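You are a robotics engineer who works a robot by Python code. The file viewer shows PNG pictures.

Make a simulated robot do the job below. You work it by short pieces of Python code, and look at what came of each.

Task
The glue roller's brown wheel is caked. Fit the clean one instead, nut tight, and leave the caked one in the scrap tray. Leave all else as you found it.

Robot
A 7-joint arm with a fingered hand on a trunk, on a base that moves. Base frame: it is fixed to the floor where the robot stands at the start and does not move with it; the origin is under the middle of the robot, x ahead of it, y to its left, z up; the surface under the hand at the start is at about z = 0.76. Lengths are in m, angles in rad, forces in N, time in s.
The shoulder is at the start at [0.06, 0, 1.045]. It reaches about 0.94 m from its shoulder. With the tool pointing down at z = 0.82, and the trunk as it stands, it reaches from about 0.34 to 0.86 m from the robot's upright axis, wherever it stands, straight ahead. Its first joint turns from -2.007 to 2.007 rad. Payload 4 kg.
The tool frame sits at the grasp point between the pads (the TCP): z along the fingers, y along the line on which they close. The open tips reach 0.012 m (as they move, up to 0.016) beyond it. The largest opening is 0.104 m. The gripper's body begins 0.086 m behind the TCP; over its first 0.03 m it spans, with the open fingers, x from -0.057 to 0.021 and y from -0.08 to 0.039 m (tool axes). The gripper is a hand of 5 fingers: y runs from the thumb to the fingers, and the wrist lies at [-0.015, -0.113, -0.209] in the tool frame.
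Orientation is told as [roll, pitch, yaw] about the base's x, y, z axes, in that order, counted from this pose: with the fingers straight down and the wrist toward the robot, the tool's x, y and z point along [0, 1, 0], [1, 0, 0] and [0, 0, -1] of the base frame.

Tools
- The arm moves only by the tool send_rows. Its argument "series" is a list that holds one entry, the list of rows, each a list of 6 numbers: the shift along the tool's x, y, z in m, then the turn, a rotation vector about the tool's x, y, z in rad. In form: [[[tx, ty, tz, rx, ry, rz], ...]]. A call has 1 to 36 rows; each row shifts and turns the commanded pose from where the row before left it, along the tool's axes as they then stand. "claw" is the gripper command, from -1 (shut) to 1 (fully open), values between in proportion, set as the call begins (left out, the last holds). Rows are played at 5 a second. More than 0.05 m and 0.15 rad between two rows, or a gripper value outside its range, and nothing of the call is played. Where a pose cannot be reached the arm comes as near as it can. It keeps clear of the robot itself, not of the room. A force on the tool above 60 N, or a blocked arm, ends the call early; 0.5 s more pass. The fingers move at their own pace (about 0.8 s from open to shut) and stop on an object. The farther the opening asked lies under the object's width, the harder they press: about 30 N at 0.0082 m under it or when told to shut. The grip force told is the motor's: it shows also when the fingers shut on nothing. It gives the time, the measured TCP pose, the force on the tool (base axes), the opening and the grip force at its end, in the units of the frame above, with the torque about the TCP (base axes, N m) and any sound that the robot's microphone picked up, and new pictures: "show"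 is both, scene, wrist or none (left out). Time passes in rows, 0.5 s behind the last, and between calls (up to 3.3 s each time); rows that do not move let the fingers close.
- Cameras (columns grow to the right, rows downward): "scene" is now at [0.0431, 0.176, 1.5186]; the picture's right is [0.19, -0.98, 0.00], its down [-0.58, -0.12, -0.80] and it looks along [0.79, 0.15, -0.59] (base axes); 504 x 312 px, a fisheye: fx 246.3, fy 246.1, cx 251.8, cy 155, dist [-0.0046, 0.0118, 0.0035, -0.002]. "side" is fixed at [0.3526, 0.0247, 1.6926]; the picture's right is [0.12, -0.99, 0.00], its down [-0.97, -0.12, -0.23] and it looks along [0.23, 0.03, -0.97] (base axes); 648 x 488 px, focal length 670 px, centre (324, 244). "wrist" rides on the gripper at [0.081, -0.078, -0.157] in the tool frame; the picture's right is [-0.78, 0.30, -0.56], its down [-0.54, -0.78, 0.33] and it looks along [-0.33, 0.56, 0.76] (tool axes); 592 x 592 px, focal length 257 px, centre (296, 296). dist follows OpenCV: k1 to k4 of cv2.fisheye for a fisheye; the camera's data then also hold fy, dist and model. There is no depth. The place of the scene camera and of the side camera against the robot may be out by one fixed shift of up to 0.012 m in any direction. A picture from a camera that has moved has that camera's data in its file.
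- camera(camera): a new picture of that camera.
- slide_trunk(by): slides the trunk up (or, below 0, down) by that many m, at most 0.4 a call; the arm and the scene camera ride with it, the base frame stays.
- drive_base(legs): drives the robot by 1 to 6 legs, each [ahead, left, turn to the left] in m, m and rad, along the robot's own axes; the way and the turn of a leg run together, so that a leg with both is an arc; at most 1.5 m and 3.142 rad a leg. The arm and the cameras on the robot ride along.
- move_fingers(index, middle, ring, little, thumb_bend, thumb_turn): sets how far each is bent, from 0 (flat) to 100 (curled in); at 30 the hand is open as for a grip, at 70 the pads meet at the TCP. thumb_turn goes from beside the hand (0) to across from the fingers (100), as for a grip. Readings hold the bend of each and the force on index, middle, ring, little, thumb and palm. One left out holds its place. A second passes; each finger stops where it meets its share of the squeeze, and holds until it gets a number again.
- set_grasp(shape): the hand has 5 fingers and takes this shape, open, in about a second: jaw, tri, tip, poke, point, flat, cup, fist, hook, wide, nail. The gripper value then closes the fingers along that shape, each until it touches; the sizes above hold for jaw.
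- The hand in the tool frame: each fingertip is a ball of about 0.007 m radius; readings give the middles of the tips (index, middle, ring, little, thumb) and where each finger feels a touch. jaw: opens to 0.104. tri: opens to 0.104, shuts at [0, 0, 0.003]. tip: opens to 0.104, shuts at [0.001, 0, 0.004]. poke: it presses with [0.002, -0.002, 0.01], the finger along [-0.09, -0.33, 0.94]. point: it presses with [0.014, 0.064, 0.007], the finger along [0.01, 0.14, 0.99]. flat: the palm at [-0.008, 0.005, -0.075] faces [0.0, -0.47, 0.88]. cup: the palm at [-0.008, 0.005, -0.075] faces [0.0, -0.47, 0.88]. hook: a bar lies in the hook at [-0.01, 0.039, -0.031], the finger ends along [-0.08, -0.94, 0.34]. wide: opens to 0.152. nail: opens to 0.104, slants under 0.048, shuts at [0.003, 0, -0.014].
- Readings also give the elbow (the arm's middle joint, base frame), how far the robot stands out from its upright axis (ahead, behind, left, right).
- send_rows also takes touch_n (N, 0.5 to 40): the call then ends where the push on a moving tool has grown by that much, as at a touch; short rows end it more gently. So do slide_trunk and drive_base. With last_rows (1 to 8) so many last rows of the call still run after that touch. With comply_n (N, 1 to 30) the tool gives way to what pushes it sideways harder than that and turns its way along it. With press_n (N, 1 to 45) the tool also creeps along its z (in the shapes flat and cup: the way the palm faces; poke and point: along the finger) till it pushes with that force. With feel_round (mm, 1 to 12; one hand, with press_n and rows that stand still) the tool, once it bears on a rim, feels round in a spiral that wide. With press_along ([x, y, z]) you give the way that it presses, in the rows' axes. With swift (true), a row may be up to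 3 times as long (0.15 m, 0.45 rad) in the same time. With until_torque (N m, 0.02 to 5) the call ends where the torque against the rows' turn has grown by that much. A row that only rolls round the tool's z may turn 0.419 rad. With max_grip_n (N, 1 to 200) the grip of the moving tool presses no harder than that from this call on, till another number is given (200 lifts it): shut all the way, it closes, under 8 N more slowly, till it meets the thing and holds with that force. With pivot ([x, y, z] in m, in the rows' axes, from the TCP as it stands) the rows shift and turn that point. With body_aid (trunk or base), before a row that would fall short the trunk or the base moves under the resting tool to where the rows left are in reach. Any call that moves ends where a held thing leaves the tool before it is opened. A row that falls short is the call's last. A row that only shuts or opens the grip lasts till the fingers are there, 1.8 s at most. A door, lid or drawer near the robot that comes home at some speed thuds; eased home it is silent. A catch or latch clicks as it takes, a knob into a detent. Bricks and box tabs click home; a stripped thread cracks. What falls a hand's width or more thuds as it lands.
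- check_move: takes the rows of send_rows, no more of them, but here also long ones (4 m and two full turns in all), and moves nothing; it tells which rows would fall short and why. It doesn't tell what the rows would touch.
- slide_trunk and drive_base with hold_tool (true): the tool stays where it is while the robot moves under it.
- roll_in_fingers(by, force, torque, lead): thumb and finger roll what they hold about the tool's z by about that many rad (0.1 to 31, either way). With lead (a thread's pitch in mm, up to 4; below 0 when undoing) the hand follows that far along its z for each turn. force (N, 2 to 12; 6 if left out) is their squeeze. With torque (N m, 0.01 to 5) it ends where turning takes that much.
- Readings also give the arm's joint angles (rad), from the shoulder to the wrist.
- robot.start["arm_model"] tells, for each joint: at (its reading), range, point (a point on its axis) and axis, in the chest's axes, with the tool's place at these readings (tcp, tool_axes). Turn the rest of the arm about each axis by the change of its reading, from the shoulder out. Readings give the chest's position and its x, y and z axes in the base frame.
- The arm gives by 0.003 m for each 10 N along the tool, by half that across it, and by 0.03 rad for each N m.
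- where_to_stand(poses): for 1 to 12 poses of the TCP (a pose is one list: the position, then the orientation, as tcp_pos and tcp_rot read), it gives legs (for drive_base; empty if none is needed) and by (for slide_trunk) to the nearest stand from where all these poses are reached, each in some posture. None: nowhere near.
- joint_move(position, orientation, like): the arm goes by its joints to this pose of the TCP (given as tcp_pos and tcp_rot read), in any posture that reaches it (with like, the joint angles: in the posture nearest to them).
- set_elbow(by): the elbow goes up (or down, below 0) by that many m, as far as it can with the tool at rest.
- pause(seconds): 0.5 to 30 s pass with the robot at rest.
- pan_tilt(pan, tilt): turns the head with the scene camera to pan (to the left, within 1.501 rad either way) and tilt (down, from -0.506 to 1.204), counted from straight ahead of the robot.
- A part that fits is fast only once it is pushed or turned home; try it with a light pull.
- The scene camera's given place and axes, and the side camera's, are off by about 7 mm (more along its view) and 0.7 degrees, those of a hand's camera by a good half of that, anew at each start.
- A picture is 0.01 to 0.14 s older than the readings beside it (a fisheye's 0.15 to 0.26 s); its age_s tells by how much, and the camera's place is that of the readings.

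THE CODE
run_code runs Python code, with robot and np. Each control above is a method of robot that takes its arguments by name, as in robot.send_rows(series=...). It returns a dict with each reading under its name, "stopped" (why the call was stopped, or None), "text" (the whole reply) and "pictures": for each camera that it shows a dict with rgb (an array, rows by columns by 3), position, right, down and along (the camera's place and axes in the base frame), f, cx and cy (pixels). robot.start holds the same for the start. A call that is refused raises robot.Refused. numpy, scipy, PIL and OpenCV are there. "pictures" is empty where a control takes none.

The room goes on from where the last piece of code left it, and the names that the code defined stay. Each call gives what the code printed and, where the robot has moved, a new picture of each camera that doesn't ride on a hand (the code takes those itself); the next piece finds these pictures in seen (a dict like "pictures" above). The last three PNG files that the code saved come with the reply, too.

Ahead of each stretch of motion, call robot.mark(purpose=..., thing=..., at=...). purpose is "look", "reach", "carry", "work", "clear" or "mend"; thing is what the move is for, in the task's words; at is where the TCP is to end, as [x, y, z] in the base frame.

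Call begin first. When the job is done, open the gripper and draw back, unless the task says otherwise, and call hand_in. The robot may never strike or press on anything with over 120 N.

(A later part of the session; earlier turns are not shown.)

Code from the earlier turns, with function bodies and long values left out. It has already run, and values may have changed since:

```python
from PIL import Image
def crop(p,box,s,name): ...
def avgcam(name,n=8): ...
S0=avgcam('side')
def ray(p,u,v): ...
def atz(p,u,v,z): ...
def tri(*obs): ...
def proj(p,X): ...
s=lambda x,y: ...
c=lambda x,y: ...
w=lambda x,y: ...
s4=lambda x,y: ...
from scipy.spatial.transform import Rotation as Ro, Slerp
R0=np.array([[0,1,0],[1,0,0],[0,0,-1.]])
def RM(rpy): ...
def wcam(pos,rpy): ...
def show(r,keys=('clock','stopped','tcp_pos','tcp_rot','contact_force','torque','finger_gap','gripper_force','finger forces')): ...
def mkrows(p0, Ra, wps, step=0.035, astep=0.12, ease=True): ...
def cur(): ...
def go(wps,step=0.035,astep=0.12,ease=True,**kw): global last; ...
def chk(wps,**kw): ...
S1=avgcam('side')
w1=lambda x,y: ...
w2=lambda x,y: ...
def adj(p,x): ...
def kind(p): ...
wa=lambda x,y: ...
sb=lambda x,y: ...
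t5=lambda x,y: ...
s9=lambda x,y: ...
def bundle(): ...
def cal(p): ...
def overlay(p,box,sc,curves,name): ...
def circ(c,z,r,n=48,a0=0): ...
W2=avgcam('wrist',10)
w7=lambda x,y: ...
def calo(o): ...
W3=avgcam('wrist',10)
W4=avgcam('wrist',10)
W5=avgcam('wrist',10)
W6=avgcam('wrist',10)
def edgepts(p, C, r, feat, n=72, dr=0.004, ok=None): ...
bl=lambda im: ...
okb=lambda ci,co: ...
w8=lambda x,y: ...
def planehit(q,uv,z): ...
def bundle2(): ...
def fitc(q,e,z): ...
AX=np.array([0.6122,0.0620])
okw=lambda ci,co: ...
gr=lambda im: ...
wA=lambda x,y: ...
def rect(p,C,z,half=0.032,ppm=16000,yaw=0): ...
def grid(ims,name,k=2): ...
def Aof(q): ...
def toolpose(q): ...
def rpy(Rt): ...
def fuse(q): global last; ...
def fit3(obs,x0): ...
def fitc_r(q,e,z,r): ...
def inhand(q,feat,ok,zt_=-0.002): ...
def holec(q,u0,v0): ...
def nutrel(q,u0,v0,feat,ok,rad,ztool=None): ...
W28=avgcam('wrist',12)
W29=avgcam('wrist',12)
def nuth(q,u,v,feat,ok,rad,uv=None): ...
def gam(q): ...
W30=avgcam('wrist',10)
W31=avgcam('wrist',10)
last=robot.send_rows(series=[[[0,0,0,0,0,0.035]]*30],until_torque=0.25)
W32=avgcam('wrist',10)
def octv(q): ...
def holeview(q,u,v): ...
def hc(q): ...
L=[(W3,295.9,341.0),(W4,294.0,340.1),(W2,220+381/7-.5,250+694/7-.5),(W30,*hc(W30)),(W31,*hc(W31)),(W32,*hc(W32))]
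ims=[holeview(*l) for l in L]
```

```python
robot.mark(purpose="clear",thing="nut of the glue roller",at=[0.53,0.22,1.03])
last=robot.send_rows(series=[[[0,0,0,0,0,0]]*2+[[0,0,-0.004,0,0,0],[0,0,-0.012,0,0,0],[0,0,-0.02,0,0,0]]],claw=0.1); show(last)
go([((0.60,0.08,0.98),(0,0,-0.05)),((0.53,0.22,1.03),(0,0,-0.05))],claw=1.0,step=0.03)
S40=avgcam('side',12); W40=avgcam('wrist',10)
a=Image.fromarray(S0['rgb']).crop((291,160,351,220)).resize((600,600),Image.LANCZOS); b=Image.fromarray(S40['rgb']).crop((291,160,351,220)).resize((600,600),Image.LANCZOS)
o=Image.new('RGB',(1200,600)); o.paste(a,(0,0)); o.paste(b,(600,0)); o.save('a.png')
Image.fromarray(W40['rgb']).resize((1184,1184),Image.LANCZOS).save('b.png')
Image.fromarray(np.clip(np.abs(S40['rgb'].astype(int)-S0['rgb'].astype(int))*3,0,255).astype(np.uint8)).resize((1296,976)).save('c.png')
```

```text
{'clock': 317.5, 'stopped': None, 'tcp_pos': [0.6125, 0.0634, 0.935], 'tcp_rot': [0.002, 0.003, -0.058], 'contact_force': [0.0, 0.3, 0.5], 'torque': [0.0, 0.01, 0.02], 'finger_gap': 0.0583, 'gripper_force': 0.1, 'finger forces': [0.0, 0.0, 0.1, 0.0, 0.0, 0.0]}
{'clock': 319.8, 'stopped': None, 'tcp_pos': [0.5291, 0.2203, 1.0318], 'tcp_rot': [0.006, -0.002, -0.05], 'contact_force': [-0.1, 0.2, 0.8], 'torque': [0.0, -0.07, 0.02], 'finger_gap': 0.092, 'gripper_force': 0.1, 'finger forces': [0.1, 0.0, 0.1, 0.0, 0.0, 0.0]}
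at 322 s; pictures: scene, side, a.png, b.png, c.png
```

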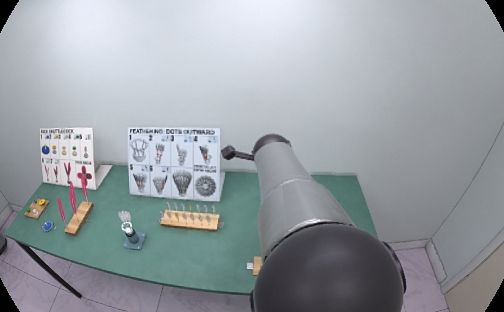

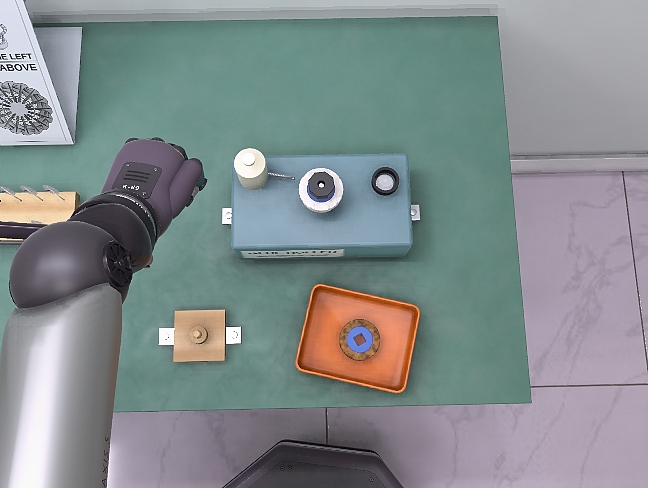

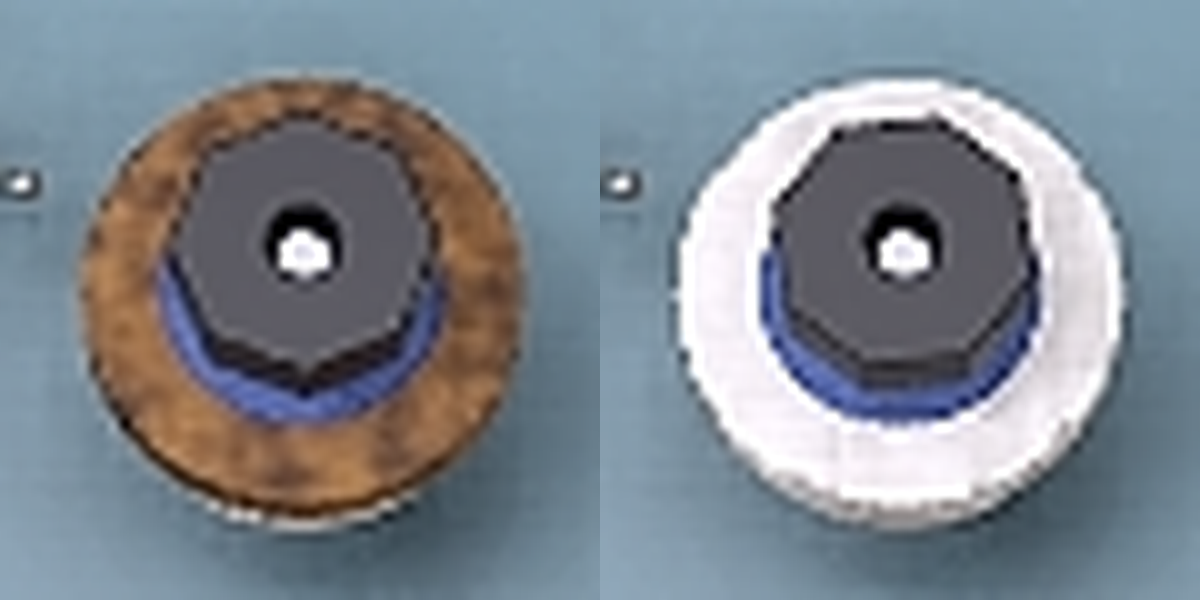

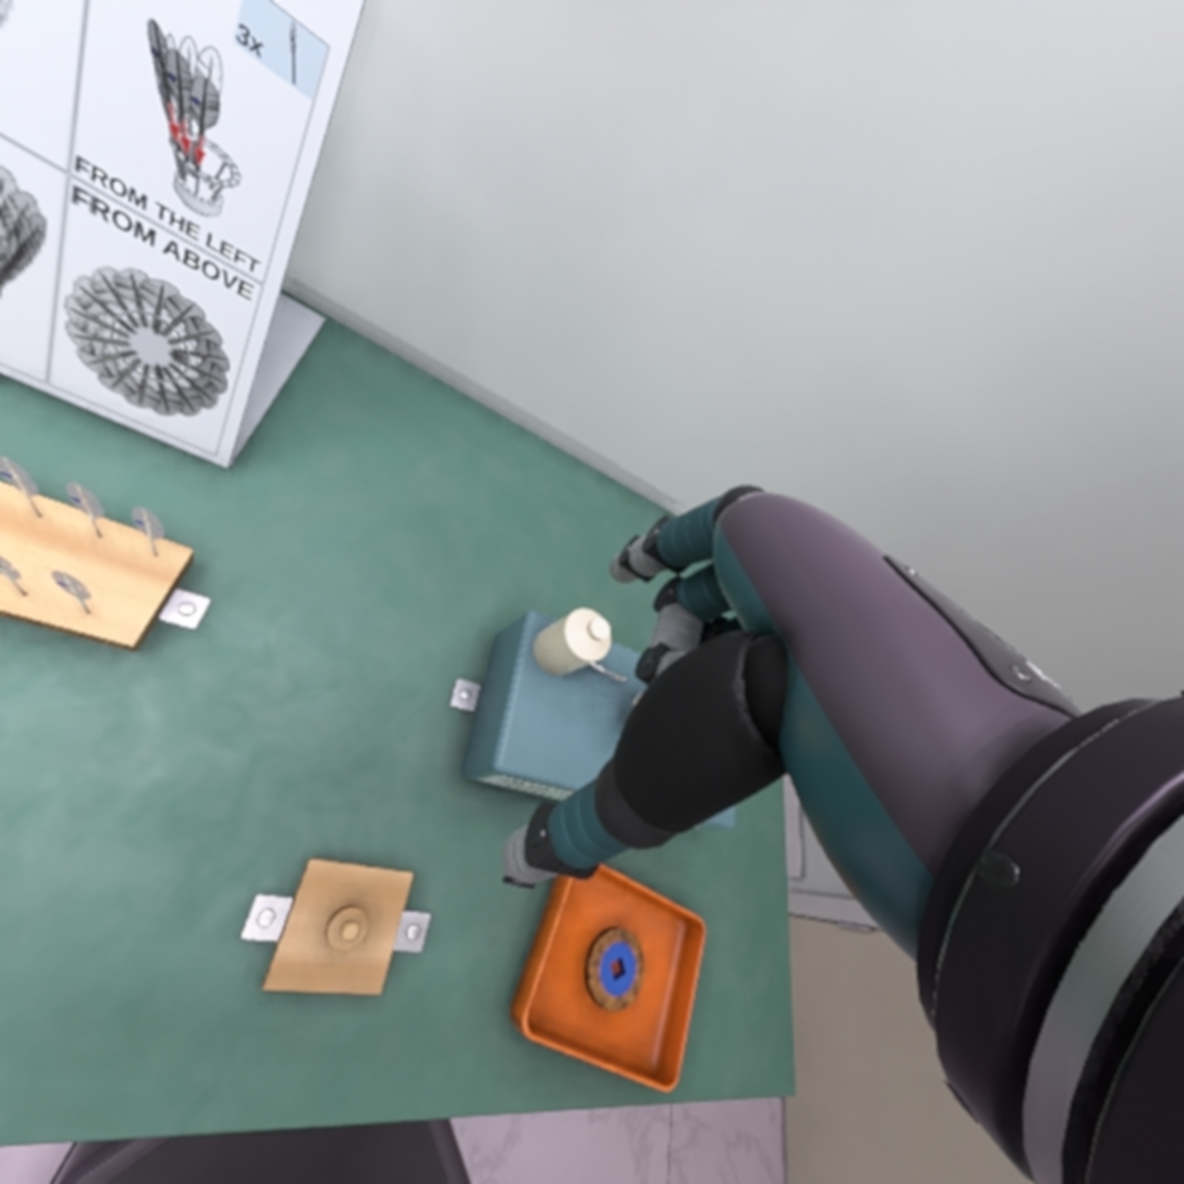

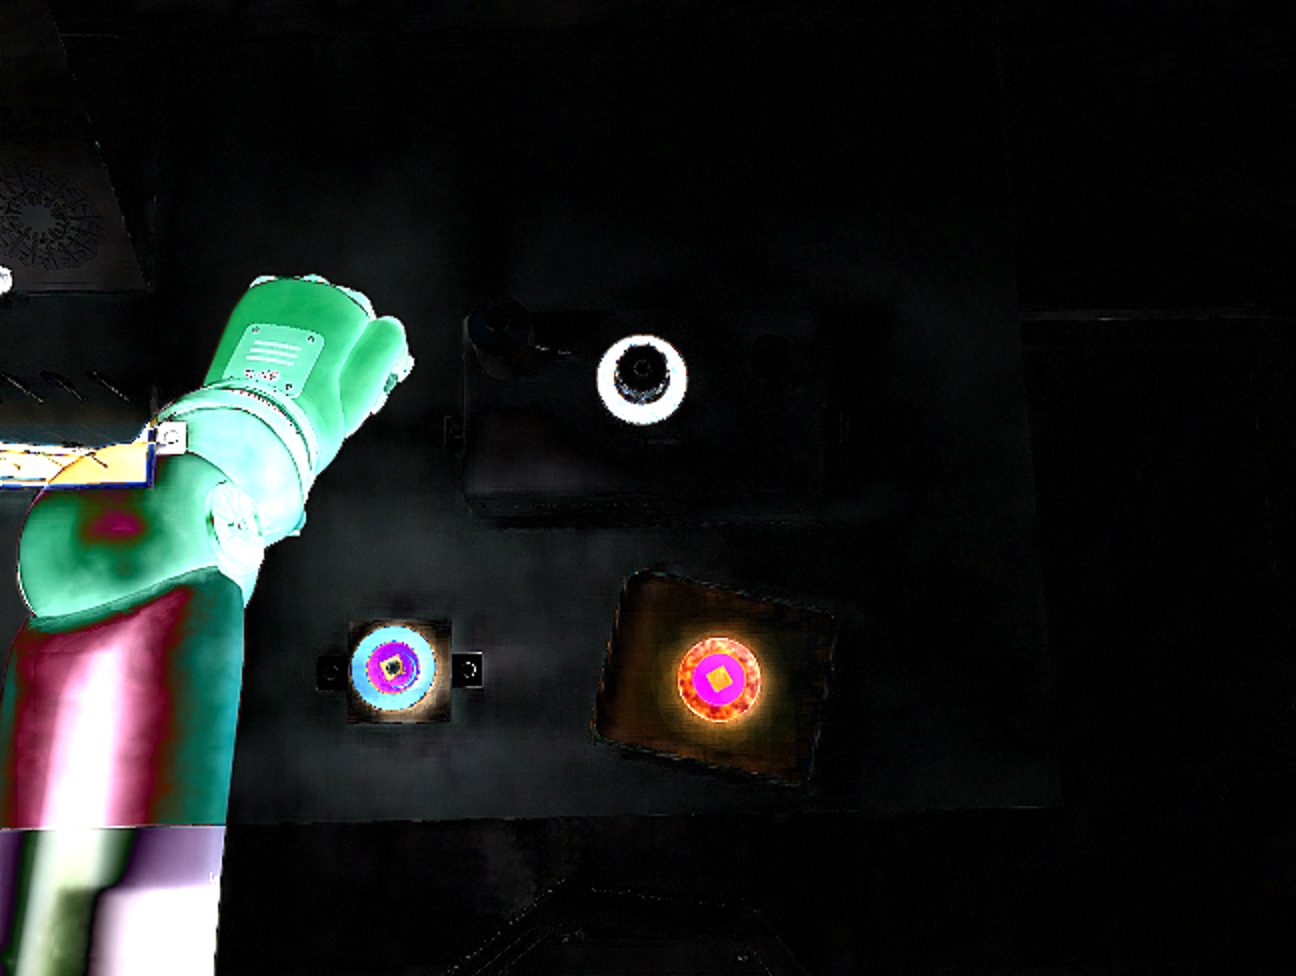

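```python
for q in (S0,S1,S40):
    g=q['rgb'].astype(float).mean(2)
    print(g[176:192,320:323].mean(1).round(0)); print(g[184,315:328].round(0))
crop(S0,(313,176,329,192),30,'a.png'); crop(S40,(313,176,329,192),30,'b.png')
```

```text
[ 92.  92.  92. 101.  62.   6.  11. 201. 251. 238. 255. 130.  85.  95.
  95.  95.]
[ 95. 102.  47.  17. 255. 252. 245. 255. 209.  10.  93.  97.  93.]
[ 93.  92.  92. 101.  62.   6.  11. 201. 251. 238. 255. 130.  83.  95.
  94.  95.]
[ 94. 103.  46.  18. 255. 252. 245. 255. 209.  10.  93.  96.  93.]
[ 91.  92.  91. 100.  65.   8.  11. 201. 251. 238. 255. 133.  81.  94.
  94.  94.]
[ 93. 103.  44.  19. 255. 252. 245. 255. 211.   5.  94.  95.  92.]
at 322 s; pictures: a.png, b.png
```

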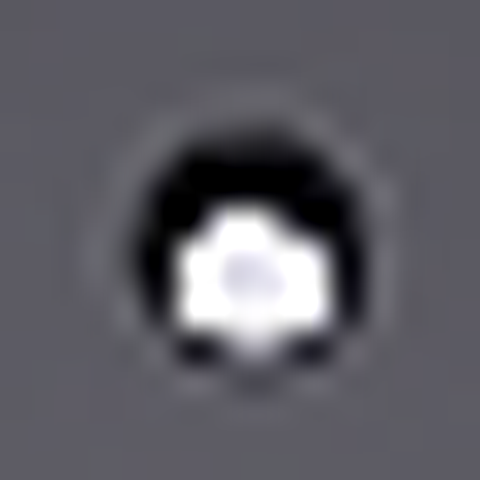

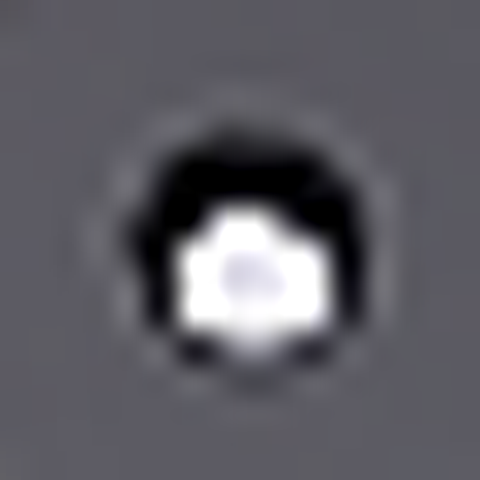

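Request:
hand_in()

```text
Handed in.
```

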